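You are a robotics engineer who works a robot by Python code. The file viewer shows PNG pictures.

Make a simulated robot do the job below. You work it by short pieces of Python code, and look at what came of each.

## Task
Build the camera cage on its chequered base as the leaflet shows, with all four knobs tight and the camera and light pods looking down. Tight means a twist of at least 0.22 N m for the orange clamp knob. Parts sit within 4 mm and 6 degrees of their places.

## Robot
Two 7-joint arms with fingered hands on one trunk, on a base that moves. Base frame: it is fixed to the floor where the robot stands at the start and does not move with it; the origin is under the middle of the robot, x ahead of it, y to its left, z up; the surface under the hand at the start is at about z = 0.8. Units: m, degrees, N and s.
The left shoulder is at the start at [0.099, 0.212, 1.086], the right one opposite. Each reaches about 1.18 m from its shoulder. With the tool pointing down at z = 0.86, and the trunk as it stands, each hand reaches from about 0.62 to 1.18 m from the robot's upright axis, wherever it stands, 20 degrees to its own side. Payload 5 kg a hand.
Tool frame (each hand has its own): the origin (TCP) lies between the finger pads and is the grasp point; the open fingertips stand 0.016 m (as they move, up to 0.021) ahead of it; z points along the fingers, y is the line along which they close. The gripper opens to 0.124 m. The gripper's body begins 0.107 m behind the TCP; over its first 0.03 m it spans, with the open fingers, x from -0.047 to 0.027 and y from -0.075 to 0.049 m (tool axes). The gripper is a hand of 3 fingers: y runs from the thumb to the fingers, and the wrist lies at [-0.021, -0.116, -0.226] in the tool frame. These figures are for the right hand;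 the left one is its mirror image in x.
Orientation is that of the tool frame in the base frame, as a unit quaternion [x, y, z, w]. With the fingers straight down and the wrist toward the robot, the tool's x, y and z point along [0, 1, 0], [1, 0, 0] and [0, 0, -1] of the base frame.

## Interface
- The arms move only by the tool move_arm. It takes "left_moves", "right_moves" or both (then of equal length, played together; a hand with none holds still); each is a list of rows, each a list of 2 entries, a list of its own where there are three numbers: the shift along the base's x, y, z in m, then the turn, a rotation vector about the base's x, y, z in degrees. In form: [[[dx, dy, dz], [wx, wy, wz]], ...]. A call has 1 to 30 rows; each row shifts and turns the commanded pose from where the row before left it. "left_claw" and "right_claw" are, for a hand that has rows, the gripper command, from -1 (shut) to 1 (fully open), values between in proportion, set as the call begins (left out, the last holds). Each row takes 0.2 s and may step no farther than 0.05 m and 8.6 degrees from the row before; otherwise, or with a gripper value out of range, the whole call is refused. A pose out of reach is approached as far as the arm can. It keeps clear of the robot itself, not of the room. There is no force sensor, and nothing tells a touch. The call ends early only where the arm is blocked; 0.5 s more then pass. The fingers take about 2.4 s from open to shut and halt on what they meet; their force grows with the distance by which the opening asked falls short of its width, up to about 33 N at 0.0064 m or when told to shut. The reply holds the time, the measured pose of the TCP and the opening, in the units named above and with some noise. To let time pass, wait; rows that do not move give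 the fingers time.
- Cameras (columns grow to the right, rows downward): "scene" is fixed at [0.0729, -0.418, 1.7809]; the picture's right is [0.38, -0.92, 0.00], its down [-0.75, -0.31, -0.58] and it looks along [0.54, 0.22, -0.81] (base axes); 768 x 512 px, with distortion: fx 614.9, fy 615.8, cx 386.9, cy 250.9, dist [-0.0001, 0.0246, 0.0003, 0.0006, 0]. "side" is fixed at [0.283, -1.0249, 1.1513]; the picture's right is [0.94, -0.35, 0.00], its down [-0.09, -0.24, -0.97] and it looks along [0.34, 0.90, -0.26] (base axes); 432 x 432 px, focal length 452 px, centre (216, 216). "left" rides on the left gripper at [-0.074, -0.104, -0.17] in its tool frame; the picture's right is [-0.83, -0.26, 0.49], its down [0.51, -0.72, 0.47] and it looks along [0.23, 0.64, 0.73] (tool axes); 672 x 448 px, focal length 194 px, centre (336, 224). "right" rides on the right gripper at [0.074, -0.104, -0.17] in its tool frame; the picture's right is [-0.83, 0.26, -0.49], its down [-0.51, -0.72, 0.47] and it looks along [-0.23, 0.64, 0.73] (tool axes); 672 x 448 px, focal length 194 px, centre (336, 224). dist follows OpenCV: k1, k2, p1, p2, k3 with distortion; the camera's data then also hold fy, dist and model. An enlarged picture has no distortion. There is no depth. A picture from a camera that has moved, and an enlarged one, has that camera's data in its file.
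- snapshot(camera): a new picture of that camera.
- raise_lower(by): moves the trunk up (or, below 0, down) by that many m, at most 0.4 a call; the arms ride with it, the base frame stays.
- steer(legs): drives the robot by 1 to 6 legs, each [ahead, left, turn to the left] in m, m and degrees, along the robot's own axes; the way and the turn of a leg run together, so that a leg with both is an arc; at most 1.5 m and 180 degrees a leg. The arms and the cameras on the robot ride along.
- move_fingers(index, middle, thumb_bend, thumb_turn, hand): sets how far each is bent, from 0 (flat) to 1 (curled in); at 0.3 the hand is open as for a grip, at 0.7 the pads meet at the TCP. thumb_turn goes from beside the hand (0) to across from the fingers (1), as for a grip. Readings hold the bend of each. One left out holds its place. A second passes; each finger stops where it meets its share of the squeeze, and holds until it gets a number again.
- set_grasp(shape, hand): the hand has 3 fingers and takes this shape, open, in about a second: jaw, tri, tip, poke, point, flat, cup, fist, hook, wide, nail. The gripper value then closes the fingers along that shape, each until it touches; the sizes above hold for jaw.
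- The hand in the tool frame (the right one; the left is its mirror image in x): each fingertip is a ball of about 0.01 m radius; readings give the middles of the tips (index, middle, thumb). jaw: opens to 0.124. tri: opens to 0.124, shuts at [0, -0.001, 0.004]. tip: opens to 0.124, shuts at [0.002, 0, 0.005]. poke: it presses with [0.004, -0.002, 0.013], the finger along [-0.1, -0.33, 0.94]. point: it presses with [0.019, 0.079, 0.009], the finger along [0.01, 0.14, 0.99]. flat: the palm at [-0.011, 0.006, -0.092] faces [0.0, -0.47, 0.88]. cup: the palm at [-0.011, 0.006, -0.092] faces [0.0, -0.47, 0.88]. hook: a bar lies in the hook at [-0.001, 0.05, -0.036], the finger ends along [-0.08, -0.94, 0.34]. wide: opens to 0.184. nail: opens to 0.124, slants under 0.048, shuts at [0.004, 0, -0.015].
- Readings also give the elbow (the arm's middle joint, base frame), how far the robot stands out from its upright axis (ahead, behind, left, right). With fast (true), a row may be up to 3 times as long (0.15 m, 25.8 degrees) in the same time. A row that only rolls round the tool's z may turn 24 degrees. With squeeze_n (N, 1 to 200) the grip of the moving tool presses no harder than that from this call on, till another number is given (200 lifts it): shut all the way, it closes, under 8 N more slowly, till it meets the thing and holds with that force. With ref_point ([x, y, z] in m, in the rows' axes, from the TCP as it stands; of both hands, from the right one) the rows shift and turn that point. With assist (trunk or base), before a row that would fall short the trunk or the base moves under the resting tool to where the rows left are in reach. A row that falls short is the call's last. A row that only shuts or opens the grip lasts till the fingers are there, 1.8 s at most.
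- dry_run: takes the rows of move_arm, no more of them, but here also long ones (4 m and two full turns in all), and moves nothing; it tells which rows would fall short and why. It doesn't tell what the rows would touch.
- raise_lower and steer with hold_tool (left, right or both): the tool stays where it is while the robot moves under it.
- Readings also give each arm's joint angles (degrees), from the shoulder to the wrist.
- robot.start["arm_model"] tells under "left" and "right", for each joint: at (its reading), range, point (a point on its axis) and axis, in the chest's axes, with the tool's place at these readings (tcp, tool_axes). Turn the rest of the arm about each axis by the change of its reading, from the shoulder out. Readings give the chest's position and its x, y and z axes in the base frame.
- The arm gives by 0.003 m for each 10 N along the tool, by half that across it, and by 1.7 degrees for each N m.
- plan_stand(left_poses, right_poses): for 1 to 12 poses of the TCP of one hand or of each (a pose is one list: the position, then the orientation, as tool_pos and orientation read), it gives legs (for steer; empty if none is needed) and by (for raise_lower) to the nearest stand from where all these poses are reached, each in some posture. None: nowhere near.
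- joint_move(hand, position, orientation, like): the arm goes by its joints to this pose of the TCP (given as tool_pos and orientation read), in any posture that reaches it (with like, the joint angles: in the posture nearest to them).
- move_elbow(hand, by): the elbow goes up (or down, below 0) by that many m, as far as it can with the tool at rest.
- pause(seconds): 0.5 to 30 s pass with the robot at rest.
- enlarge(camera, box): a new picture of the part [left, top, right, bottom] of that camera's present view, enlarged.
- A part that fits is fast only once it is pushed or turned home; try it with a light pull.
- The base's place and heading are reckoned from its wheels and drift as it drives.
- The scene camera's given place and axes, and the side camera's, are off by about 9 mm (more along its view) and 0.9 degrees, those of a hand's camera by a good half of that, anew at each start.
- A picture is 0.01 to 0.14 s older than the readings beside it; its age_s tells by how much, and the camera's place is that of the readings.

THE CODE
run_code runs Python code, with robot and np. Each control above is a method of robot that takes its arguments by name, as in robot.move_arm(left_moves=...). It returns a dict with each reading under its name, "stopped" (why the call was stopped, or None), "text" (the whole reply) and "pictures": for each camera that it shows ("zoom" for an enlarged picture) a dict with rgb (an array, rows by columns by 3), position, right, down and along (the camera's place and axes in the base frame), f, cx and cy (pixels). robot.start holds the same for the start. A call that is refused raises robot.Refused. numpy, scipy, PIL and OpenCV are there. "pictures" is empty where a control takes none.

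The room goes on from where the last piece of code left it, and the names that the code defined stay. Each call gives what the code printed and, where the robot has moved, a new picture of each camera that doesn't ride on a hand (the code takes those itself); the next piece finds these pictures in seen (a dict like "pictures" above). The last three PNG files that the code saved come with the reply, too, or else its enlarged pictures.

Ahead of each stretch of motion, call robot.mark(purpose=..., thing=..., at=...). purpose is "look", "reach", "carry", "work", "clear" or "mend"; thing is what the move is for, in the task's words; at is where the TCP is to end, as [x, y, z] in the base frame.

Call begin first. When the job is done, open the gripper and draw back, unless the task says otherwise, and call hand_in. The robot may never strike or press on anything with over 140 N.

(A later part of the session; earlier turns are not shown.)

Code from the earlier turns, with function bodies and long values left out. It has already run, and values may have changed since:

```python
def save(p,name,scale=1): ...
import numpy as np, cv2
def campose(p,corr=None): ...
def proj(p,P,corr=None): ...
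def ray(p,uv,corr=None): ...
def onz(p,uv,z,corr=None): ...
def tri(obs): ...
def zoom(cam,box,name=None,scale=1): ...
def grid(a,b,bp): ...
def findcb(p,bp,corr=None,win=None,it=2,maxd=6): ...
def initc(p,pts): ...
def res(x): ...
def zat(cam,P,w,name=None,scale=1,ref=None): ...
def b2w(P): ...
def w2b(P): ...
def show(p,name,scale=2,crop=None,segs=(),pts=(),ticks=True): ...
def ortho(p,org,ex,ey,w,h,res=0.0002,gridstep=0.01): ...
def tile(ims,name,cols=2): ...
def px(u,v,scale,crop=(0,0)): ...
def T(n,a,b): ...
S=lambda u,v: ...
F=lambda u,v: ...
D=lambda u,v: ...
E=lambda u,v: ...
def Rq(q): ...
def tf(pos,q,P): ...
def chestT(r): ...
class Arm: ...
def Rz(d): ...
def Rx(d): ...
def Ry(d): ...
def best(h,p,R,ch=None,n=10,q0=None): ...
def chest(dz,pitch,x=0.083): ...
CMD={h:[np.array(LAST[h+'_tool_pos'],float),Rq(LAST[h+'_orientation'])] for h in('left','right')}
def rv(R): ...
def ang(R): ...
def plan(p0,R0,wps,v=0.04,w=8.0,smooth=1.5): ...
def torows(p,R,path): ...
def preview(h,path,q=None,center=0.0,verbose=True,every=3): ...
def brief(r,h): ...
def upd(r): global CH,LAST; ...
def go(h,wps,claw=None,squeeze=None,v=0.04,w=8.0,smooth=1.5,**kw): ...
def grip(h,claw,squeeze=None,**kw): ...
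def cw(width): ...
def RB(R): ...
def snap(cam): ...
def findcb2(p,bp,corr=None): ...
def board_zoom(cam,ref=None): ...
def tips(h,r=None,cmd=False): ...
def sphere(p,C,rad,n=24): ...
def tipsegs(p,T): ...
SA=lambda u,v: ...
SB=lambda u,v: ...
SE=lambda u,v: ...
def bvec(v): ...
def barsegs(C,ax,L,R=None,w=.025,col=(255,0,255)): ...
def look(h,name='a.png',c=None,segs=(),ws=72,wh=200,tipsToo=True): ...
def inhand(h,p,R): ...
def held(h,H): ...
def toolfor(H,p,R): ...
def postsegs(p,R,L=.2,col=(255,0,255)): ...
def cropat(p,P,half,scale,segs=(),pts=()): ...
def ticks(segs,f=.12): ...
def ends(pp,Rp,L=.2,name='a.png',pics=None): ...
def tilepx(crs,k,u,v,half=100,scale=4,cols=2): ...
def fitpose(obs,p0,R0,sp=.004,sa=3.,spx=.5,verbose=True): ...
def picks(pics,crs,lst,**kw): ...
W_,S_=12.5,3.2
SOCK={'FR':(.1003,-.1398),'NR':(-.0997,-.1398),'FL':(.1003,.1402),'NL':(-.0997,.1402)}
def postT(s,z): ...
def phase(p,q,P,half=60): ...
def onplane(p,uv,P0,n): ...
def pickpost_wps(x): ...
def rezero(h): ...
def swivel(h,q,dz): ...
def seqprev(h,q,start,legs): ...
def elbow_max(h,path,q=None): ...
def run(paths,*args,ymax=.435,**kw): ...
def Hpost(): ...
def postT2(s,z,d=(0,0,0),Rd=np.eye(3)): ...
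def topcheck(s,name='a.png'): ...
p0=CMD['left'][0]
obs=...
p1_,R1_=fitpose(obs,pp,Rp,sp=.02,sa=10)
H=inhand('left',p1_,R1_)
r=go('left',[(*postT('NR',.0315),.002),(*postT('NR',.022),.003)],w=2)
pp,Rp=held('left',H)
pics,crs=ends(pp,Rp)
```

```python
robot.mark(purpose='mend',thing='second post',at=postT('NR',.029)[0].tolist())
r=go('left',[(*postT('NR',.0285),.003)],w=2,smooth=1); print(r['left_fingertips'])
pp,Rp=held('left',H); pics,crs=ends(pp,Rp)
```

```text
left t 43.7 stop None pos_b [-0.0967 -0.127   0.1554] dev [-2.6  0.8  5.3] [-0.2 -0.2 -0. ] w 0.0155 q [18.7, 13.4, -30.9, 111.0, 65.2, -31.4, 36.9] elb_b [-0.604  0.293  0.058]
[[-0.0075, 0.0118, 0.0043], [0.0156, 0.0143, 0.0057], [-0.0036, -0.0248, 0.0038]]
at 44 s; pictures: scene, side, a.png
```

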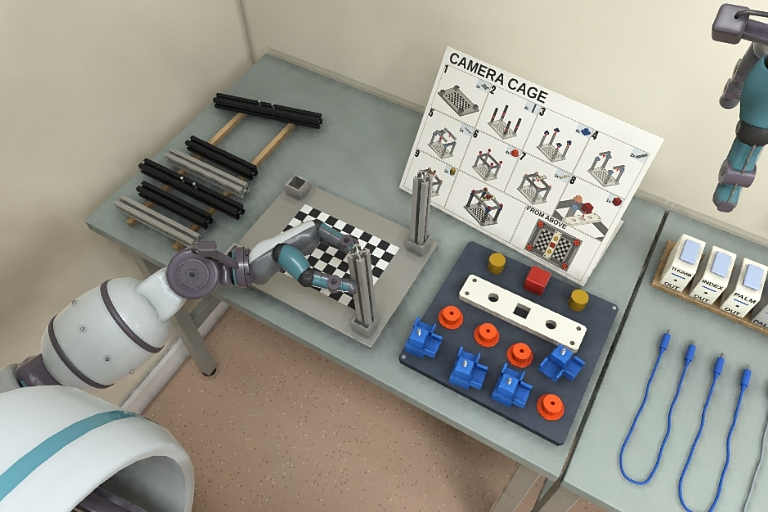

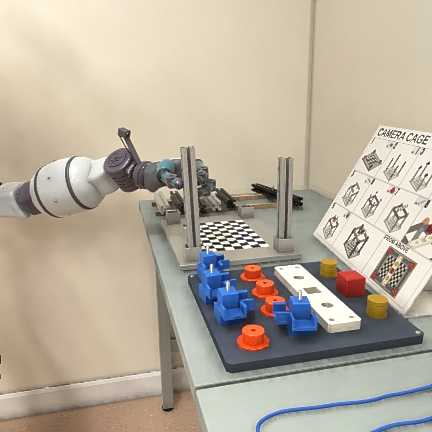

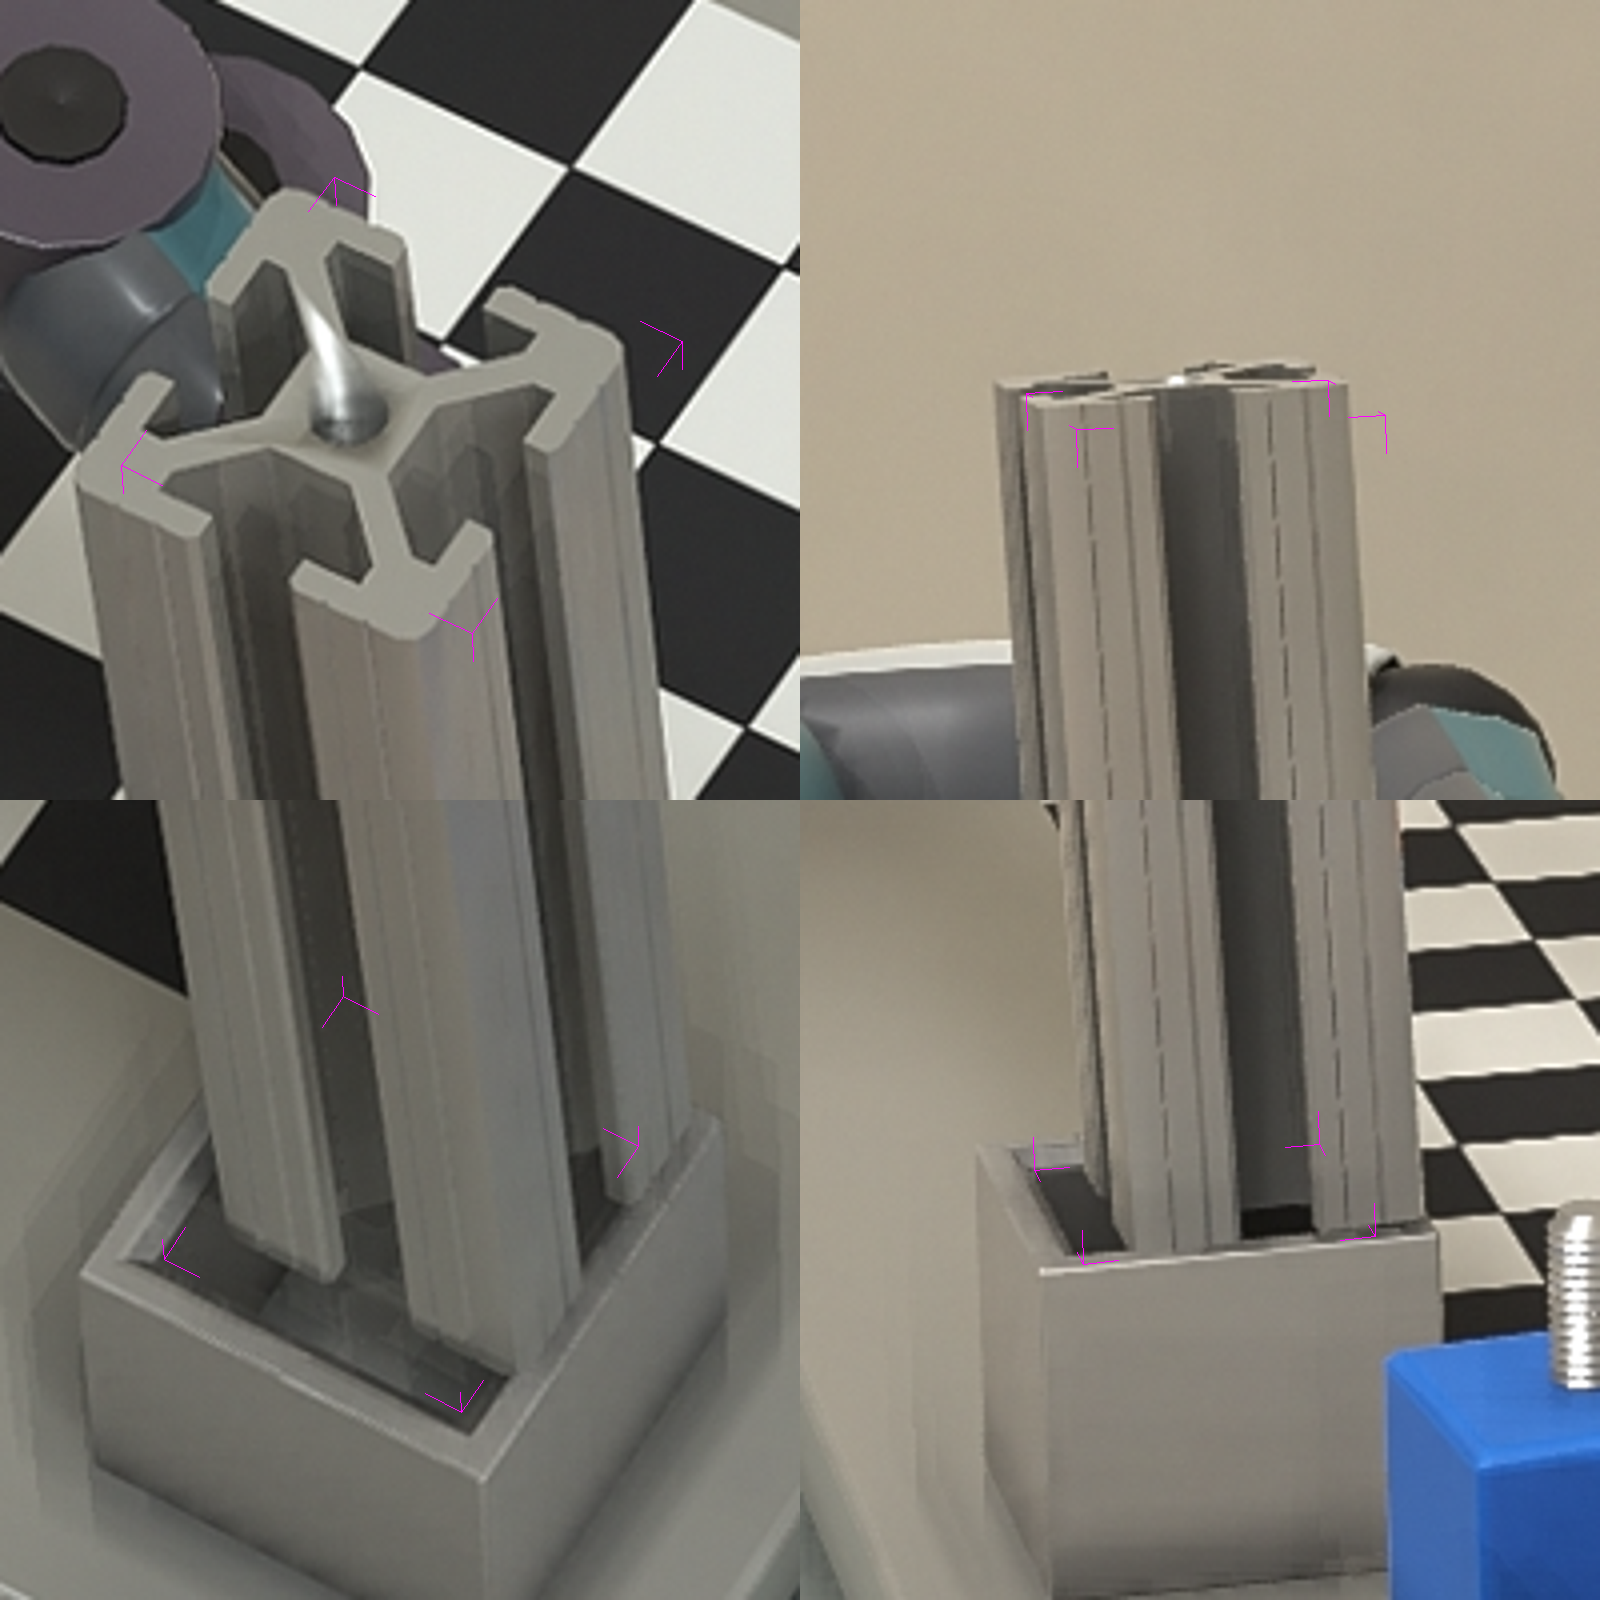

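```python
obs=picks(pics,crs,[(0,(-W_,S_,200),195,540),(0,(-W_,-S_,200),290,584),(0,(-S_,-W_,200),492,533),(0,(S_,-W_,200),546,454),(0,(W_,-S_,200),506,286),(0,(W_,S_,200),407,239),(0,(S_,W_,200),208,292),(0,(-S_,W_,200),153,369),
 (1,(-S_,-W_,200),1154,398),(1,(S_,-W_,200),1234,393),(2,(-W_,S_,0),329,1286),(2,(-W_,-S_,0),412,1324),(2,(-S_,-W_,0),585,1283),(2,(S_,-W_,0),634,1207),(3,(-S_,-W_,0),1240,1246),(3,(S_,-W_,0),1316,1237)])
p1_,R1_=fitpose(obs,pp,Rp,sp=.02,sa=10); print(w2b(p1_),w2b(p1_+R1_[:,2]*.2))
H=inhand('left',p1_,R1_); z_=w2b(p1_)[2]
r=go('left',[(*postT('NR',z_+.0005),.0015)],w=1); print(r['left_fingertips'])
pp,Rp=held('left',H); pics,crs=ends(pp,Rp)
```

```text
shift_b mm [ 3.79 -2.78  1.29] rot_b [-1.35 -1.87 -0.44] res px [0.9 0.7 1.6 1.8 1.1 1.9 0.6 0.7 2.3 2.  1.1 0.7 0.8 1.1 0.6 0.5]
[-0.0962 -0.1428  0.0298] [-0.1027 -0.138   0.2296]
left t 44.9 stop None pos_b [-0.0955 -0.1269  0.1572] dev [-1.4  0.7  6.5] [-0.3 -0.1 -0.1] w 0.0155 q [18.3, 12.4, -29.9, 112.1, 60.3, -34.3, 41.6] elb_b [-0.608  0.285  0.06 ]
[[-0.0075, 0.0118, 0.0043], [0.0163, 0.0146, 0.006], [-0.0036, -0.0248, 0.0038]]
at 45 s; pictures: scene, side, a.png
```

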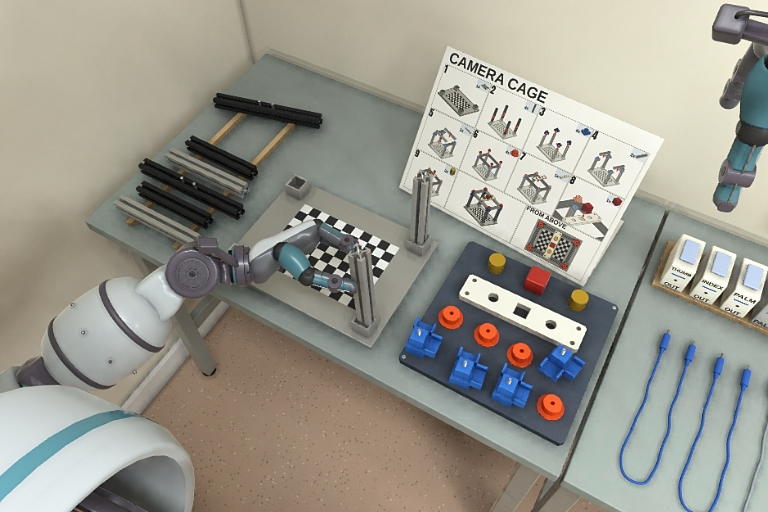

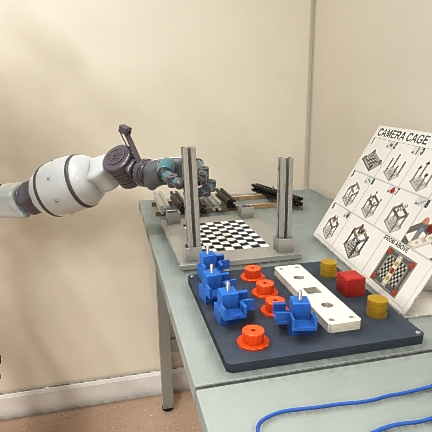

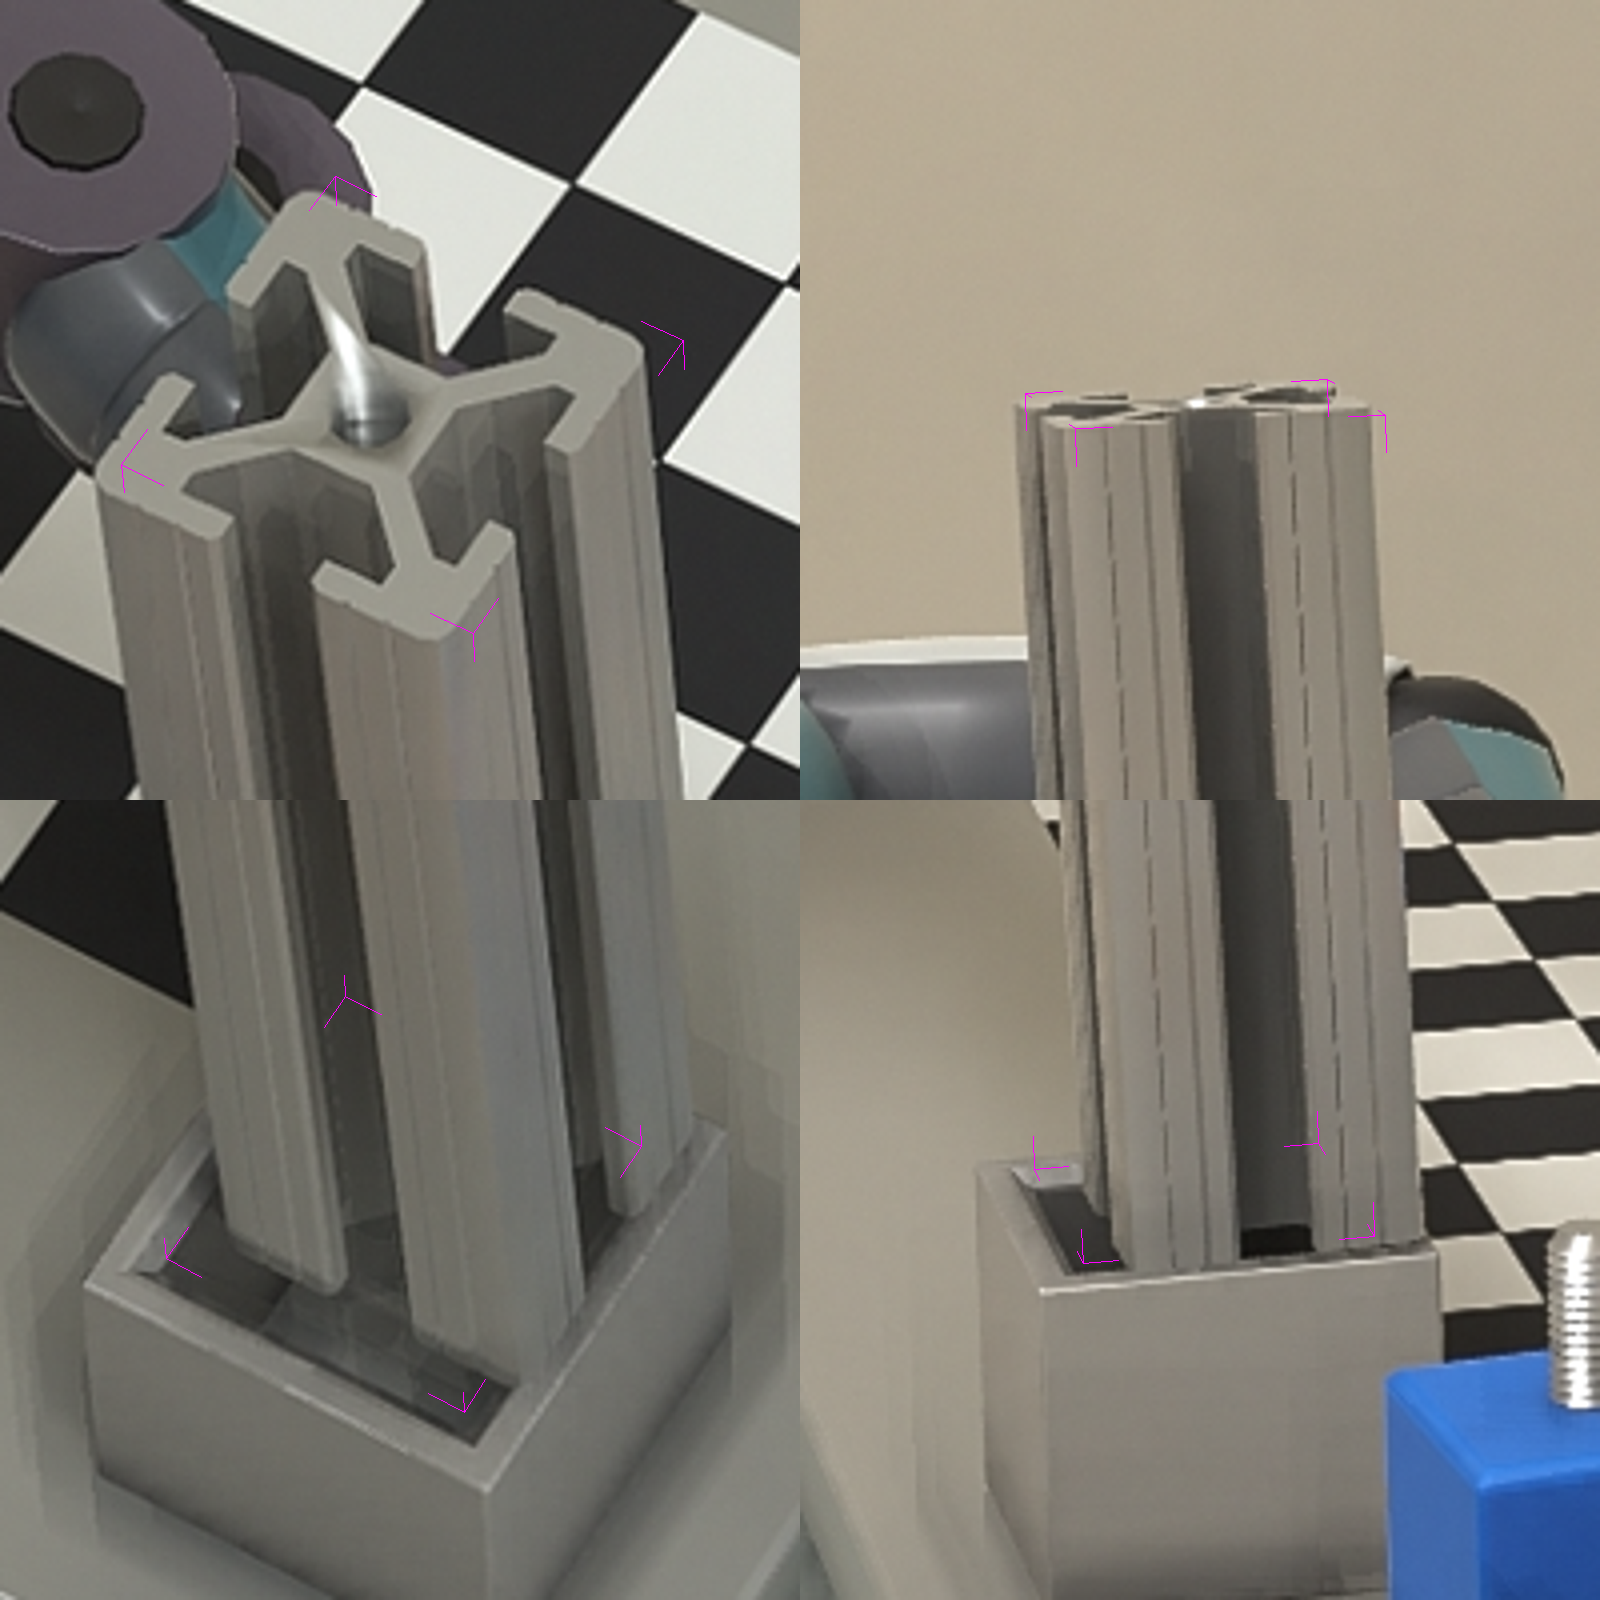

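```python
r=go('left',[(*postT('NR',.0335),.003)],smooth=1); print(r['left_fingertips'])
pp,Rp=held('left',H); pics,crs=ends(pp,Rp)
```

```text
left t 45.6 stop None pos_b [-0.0967 -0.1275  0.1563] dev [-2.7  0.3  2.3] [-0.1  0.1 -0.2] w 0.0159 q [18.3, 12.3, -29.8, 112.3, 59.7, -34.7, 42.0] elb_b [-0.607  0.28   0.061]
[[-0.0075, 0.0118, 0.0043], [0.0163, 0.0146, 0.006], [-0.0023, -0.0247, 0.0025]]
at 46 s; pictures: scene, side, a.png
```

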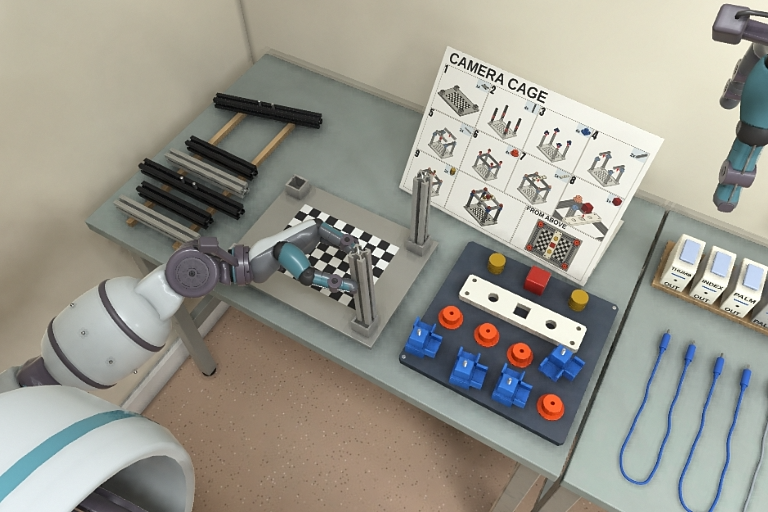

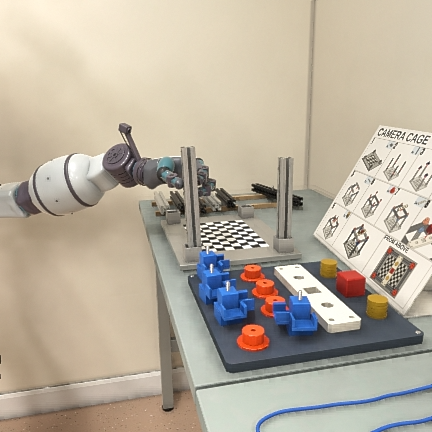

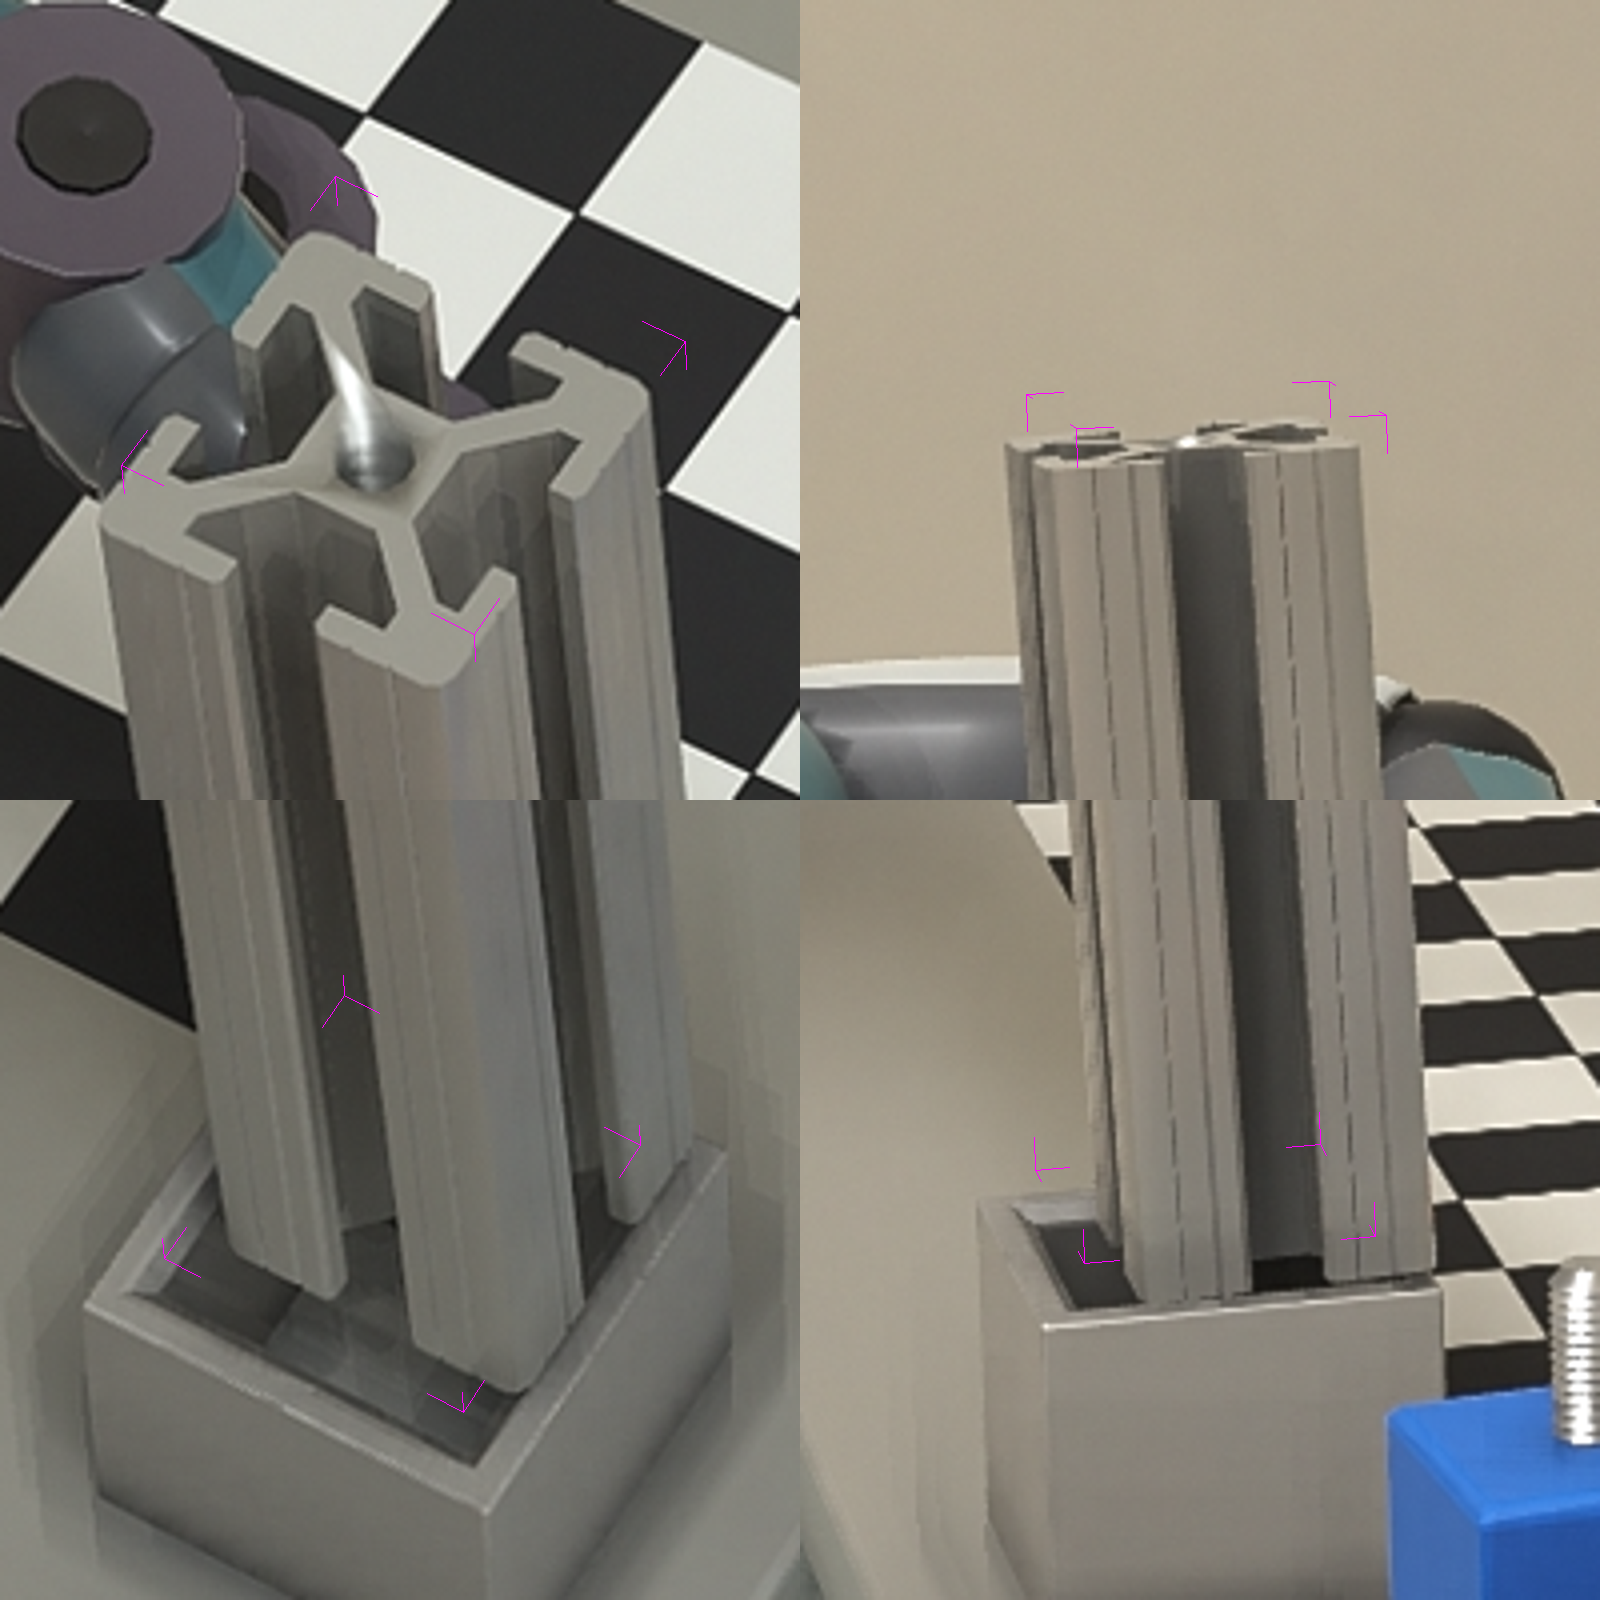

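```python
obs=picks(pics,crs,[(0,(-W_,S_,200),221,585),(0,(-W_,-S_,200),315,629),(0,(-S_,-W_,200),518,578),(0,(S_,-W_,200),573,499),(0,(W_,-S_,200),531,331),(0,(W_,S_,200),432,284),(0,(S_,W_,200),233,336),(0,(-S_,W_,200),178,414),
 (1,(-S_,-W_,200),1165,461),(1,(S_,-W_,200),1245,456),(2,(-W_,S_,0),331,1302),(2,(-W_,-S_,0),414,1341),(2,(-S_,-W_,0),585,1301),(2,(S_,-W_,0),635,1226),(3,(-S_,-W_,0),1250,1291),(3,(S_,-W_,0),1327,1281)])
p1_,R1_=fitpose(obs,pp,Rp,sp=.02,sa=10); print(w2b(p1_),w2b(p1_+R1_[:,2]*.2))
H=inhand('left',p1_,R1_)
r=go('left',[(*postT('NR',.032),.0015)],w=1); print(r['left_fingertips'],r['left_bend'])
pp,Rp=held('left',H); pics,crs=ends(pp,Rp)
```

```text
shift_b mm [ 4.6  -2.09 -3.07] rot_b [-0.79 -2.   -0.28] res px [0.8 0.5 1.6 1.4 1.2 1.7 0.7 0.9 1.1 1.1 0.9 0.9 1.2 0.7 0.5 0.2]
[-0.0954 -0.1421  0.0304] [-0.1024 -0.1393  0.2303]
left t 46.9 stop None pos_b [-0.0983 -0.1261  0.1605] dev [-3.8  1.5  4.9] [0.  0.2 0.2] w 0.0163 q [19.3, 13.6, -31.0, 113.8, 55.0, -35.4, 49.1] elb_b [-0.598  0.294  0.063]
[[-0.0075, 0.0118, 0.0043], [0.0156, 0.016, 0.0059], [-0.0015, -0.0245, 0.0033]] [0.69, 0.65, 0.6, 1.0]
at 47 s; pictures: scene, side, a.png
```

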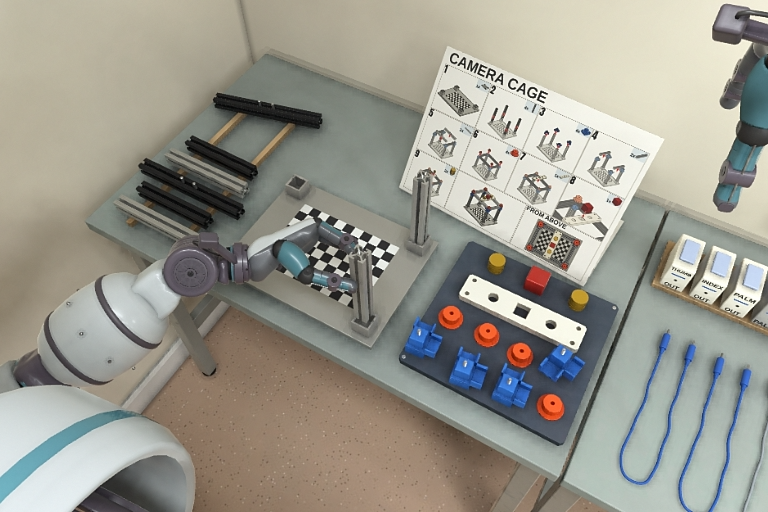

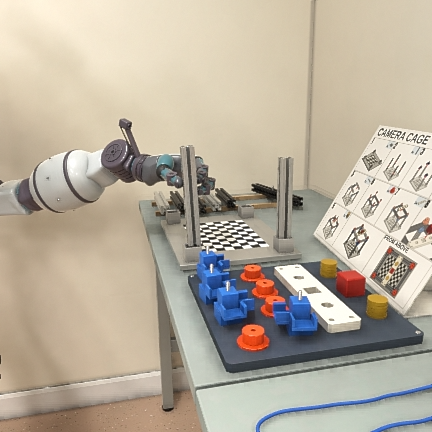

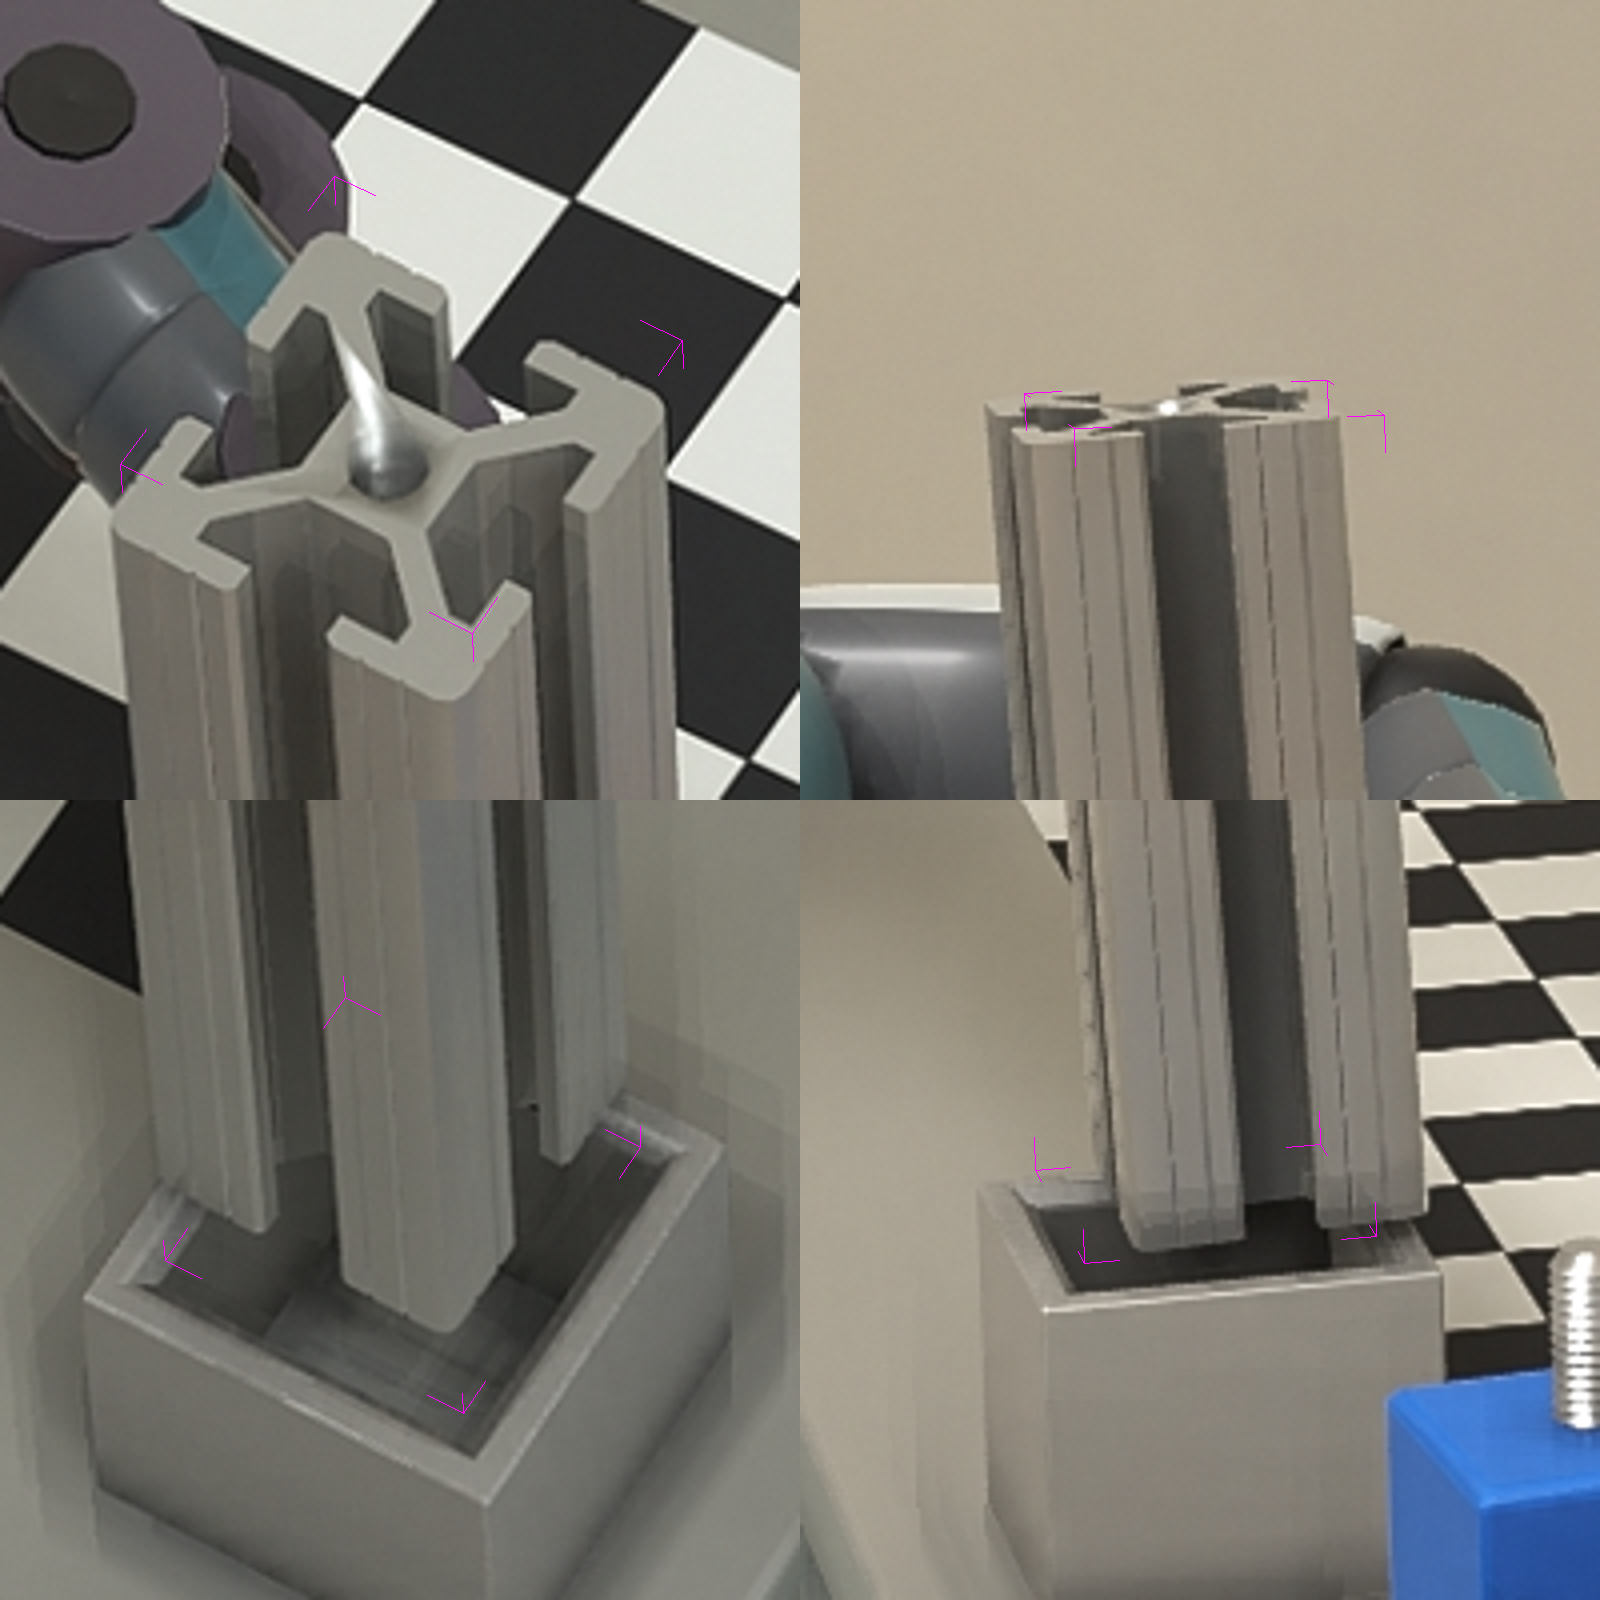

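```python
Pb=pp+Rp@np.array([0,-.0125,.012])
def probe(P): return zat('scene',P,128),zat('side',P,72)
def drift(o,P,half=60):
    n=probe(P); return [phase(o[i],n[i],P,half) for i in range(2)],n
o=probe(Pb)
for i in range(2):
    r=robot.pause(seconds=2); upd(r); d,o=drift(o,Pb); print(d,r['left_fingertips'])
def ends(pp,Rp,L=.2,name='a.png',half=90,scale=3):
    pics=[zat(c_,P,w_) for P in (pp+Rp[:,2]*L,pp) for c_,w_ in(('scene',128),('side',72))]
    ims=[];crs=[]
    for k,p in enumerate(pics):
        P=pp+Rp[:,2]*L if k<2 else pp
        im,cr=cropat(p,P,half,scale,segs=ticks(postsegs(pp,Rp,L))); ims.append(im); crs.append(cr)
    tile(ims,name); return pics,crs
def fitpost(top_scene,top_side,bot_scene,bot_side):
    M=[(-W_,S_),(-W_,-S_),(-S_,-W_),(S_,-W_),(W_,-S_),(W_,S_),(S_,W_),(-S_,W_)]; l=[]
    for k,zz,pts,ms in((0,200,top_scene,M),(1,200,top_side,M[2:4]),(2,0,bot_scene,M[:4]),(3,0,bot_side,M[2:4])):
        l+=[(k,(*m,zz),*u) for m,u in zip(ms,pts) if u is not None]
    p1,R1=fitpose(picks(pics,crs,l,half=90,scale=3),pp,Rp,sp=.02,sa=10); print('bottom',w2b(p1),'top',w2b(p1+R1[:,2]*.2)); return p1,R1
pics,crs=ends(pp,Rp)
```

```text
[(array([-1.94, -1.54]), 0.87), (array([-2.7 ,  0.03]), 0.96)] [[-0.0075, 0.0118, 0.0043], [0.0156, 0.0149, 0.0057], [-0.0017, -0.0254, 0.0041]]
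[(array([-0.92, -1.19]), 0.91), (array([-2.3 , -0.24]), 0.98)] [[-0.0075, 0.0118, 0.0043], [0.0156, 0.0149, 0.0057], [-0.0034, -0.0259, 0.0041]]
at 51 s; pictures: scene, side, a.png
```

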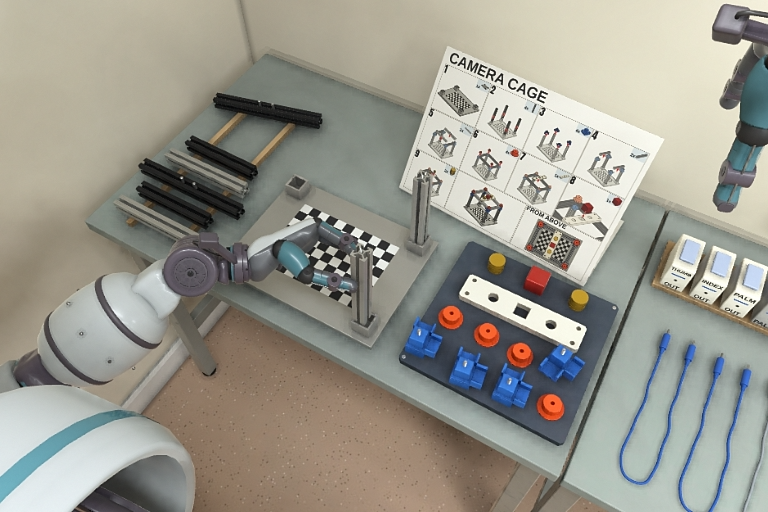

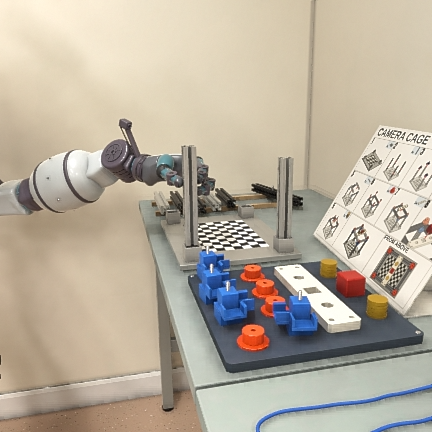

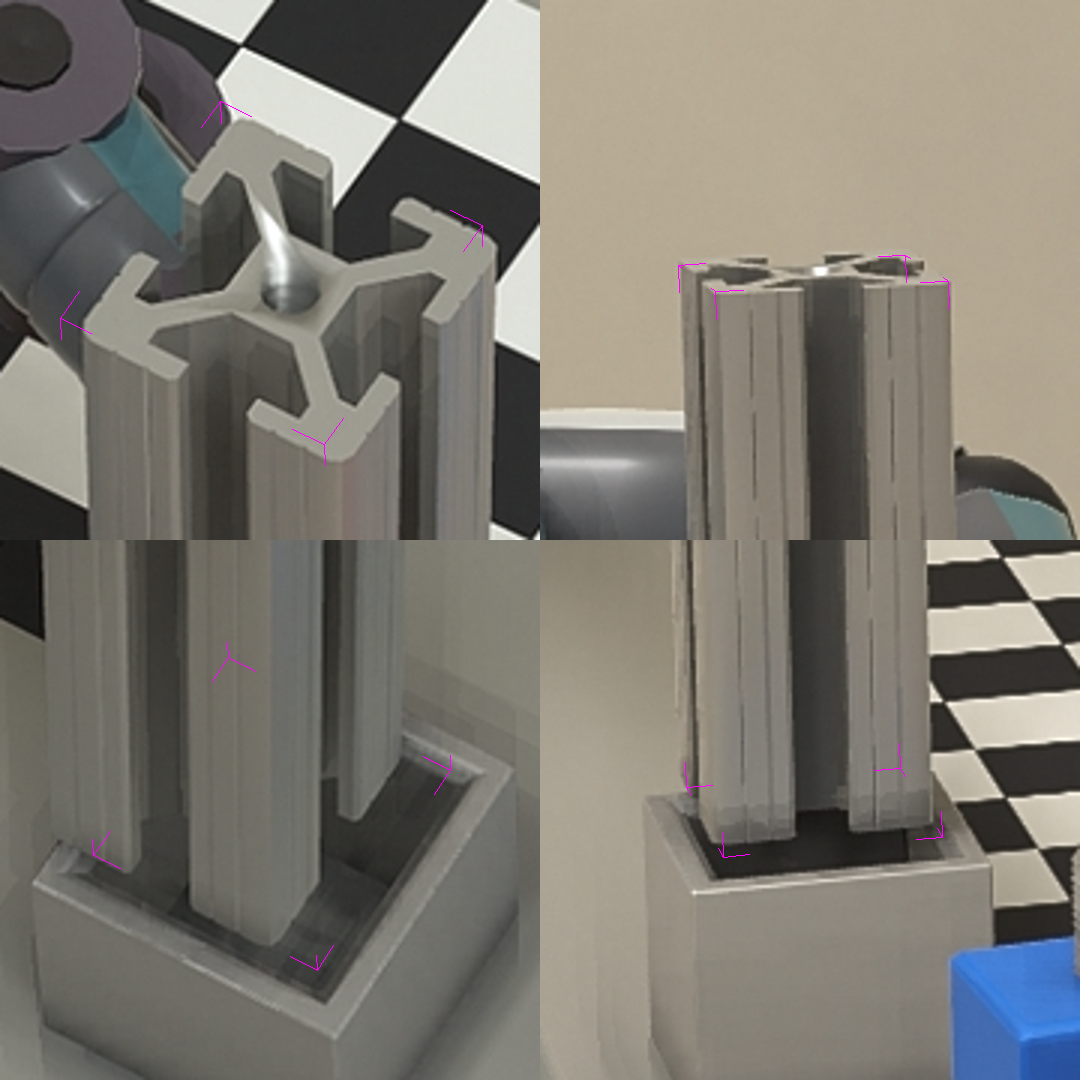

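```python
r=grip('left',-1,squeeze=8); print(r['left_fingertips'],r['left_bend']); d,o=drift(o,Pb,90); print(d)
for i in range(2):
    r=robot.pause(seconds=1); upd(r); d,o=drift(o,Pb,90); print(d,r['left_fingertips'])
pics,crs=ends(pp,Rp)
```

```text
left t 51.5 stop None pos_b [-0.0982 -0.1258  0.1603] dev [-3.6  1.7  4.7] [0.  0.2 0.2] w 0.0158 q [19.3, 13.6, -31.0, 113.7, 55.0, -35.4, 49.0] elb_b [-0.599  0.293  0.063]
[[-0.0095, 0.013, 0.0045], [0.0163, 0.015, 0.0055], [-0.0045, -0.0249, 0.0037]] [0.68, 0.66, 0.61, 1.0]
[(array([-0.79, -1.22]), 0.92), (array([-2.55, -0.19]), 0.81)]
[(array([-0.94,  0.3 ]), 0.89), (array([0.11, 0.  ]), 0.98)] [[-0.0095, 0.013, 0.0045], [0.0163, 0.015, 0.0055], [-0.0034, -0.0254, 0.0045]]
[(array([ 0., -0.]), 1.0), (array([ 0., -0.]), 1.0)] [[-0.0095, 0.013, 0.0045], [0.0163, 0.015, 0.0055], [-0.0034, -0.0254, 0.0045]]
at 53 s; pictures: scene, side, a.png
```

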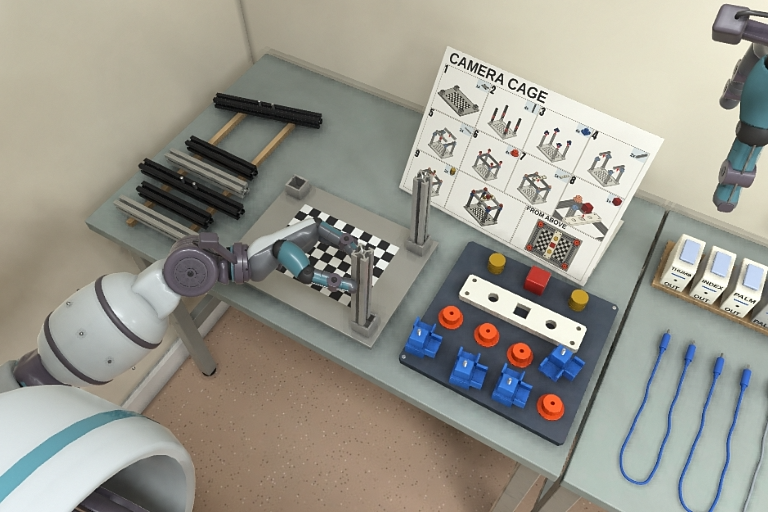

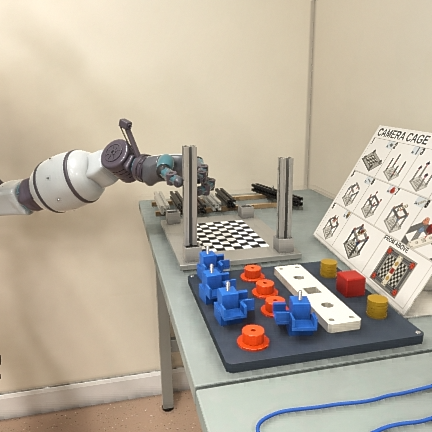

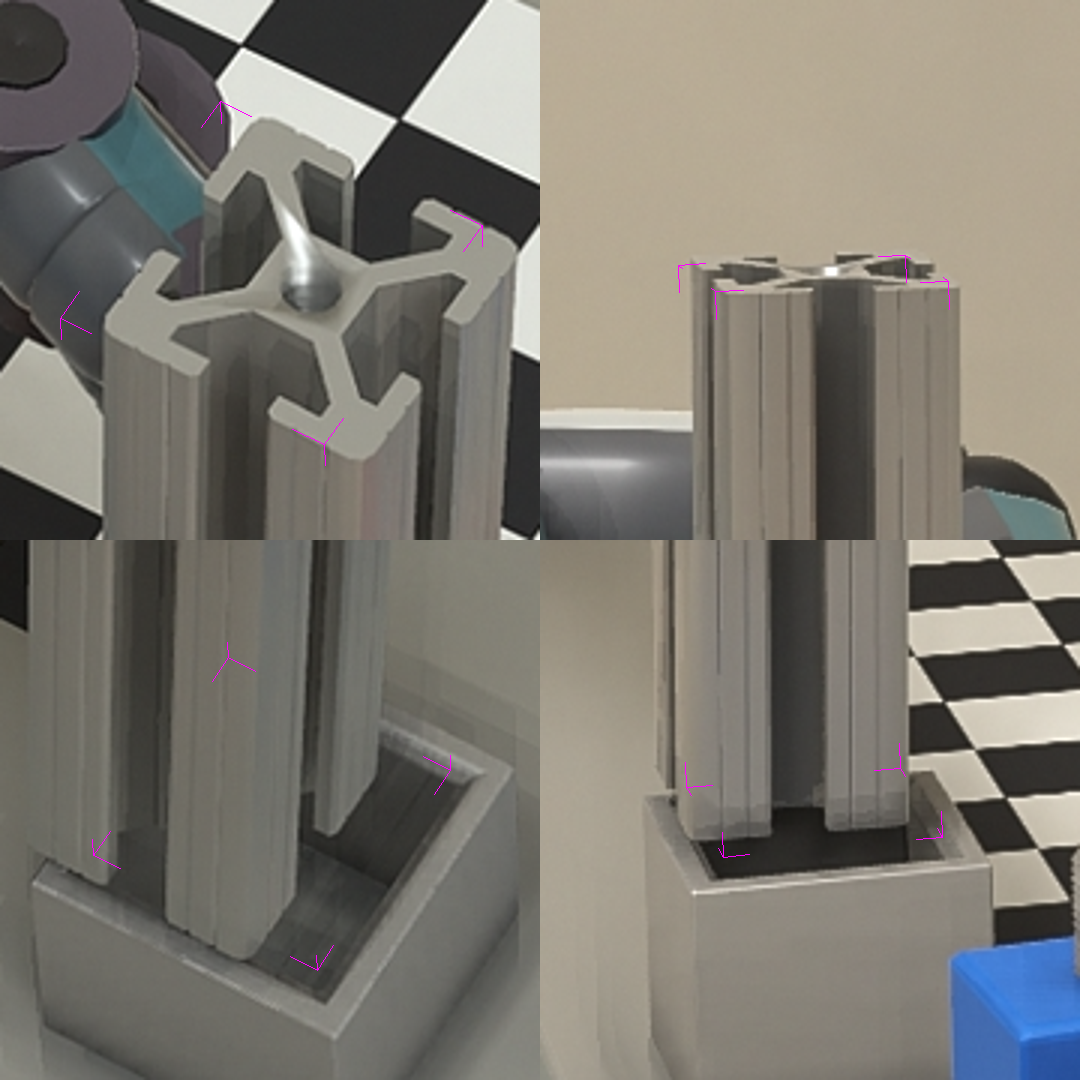

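```python
p1_,R1_=fitpost([(197,377),(268,411),(421,382),(463,323),(428,198),(354,161),(203,192),(161,248)],[(814,289),(876,287)],[(102,885),(167,919),(296,894),(335,836)],[(770,835),(827,831)])
H=inhand('left',p1_,R1_)
r=go('left',[(*postT('NR',.0315),.002)],w=1.5); print(r['left_fingertips'],r['left_bend'])
pp,Rp=held('left',H); pics,crs=ends(pp,Rp)
```

```text
shift_b mm [-2.83  6.01  0.67] rot_b [2.8  0.88 0.04] res px [0.5 0.5 1.3 0.8 1.4 1.2 0.5 0.6 1.7 2.3 2.  0.8 1.6 1.3 0.4 0.4]
bottom [-0.1028 -0.134   0.0327] top [-0.0998 -0.1437  0.2324]
left t 54.6 stop None pos_b [-0.0972 -0.1264  0.1573] dev [-3.6  1.1  3.2] [-0.   0.1  0.3] w 0.0158 q [19.4, 14.5, -32.0, 112.2, 60.4, -31.4, 45.4] elb_b [-0.601  0.303  0.061]
[[-0.0095, 0.013, 0.0045], [0.0163, 0.015, 0.0055], [-0.0034, -0.0254, 0.0045]] [0.68, 0.66, 0.61, 1.0]
at 55 s; pictures: scene, side, a.png
```

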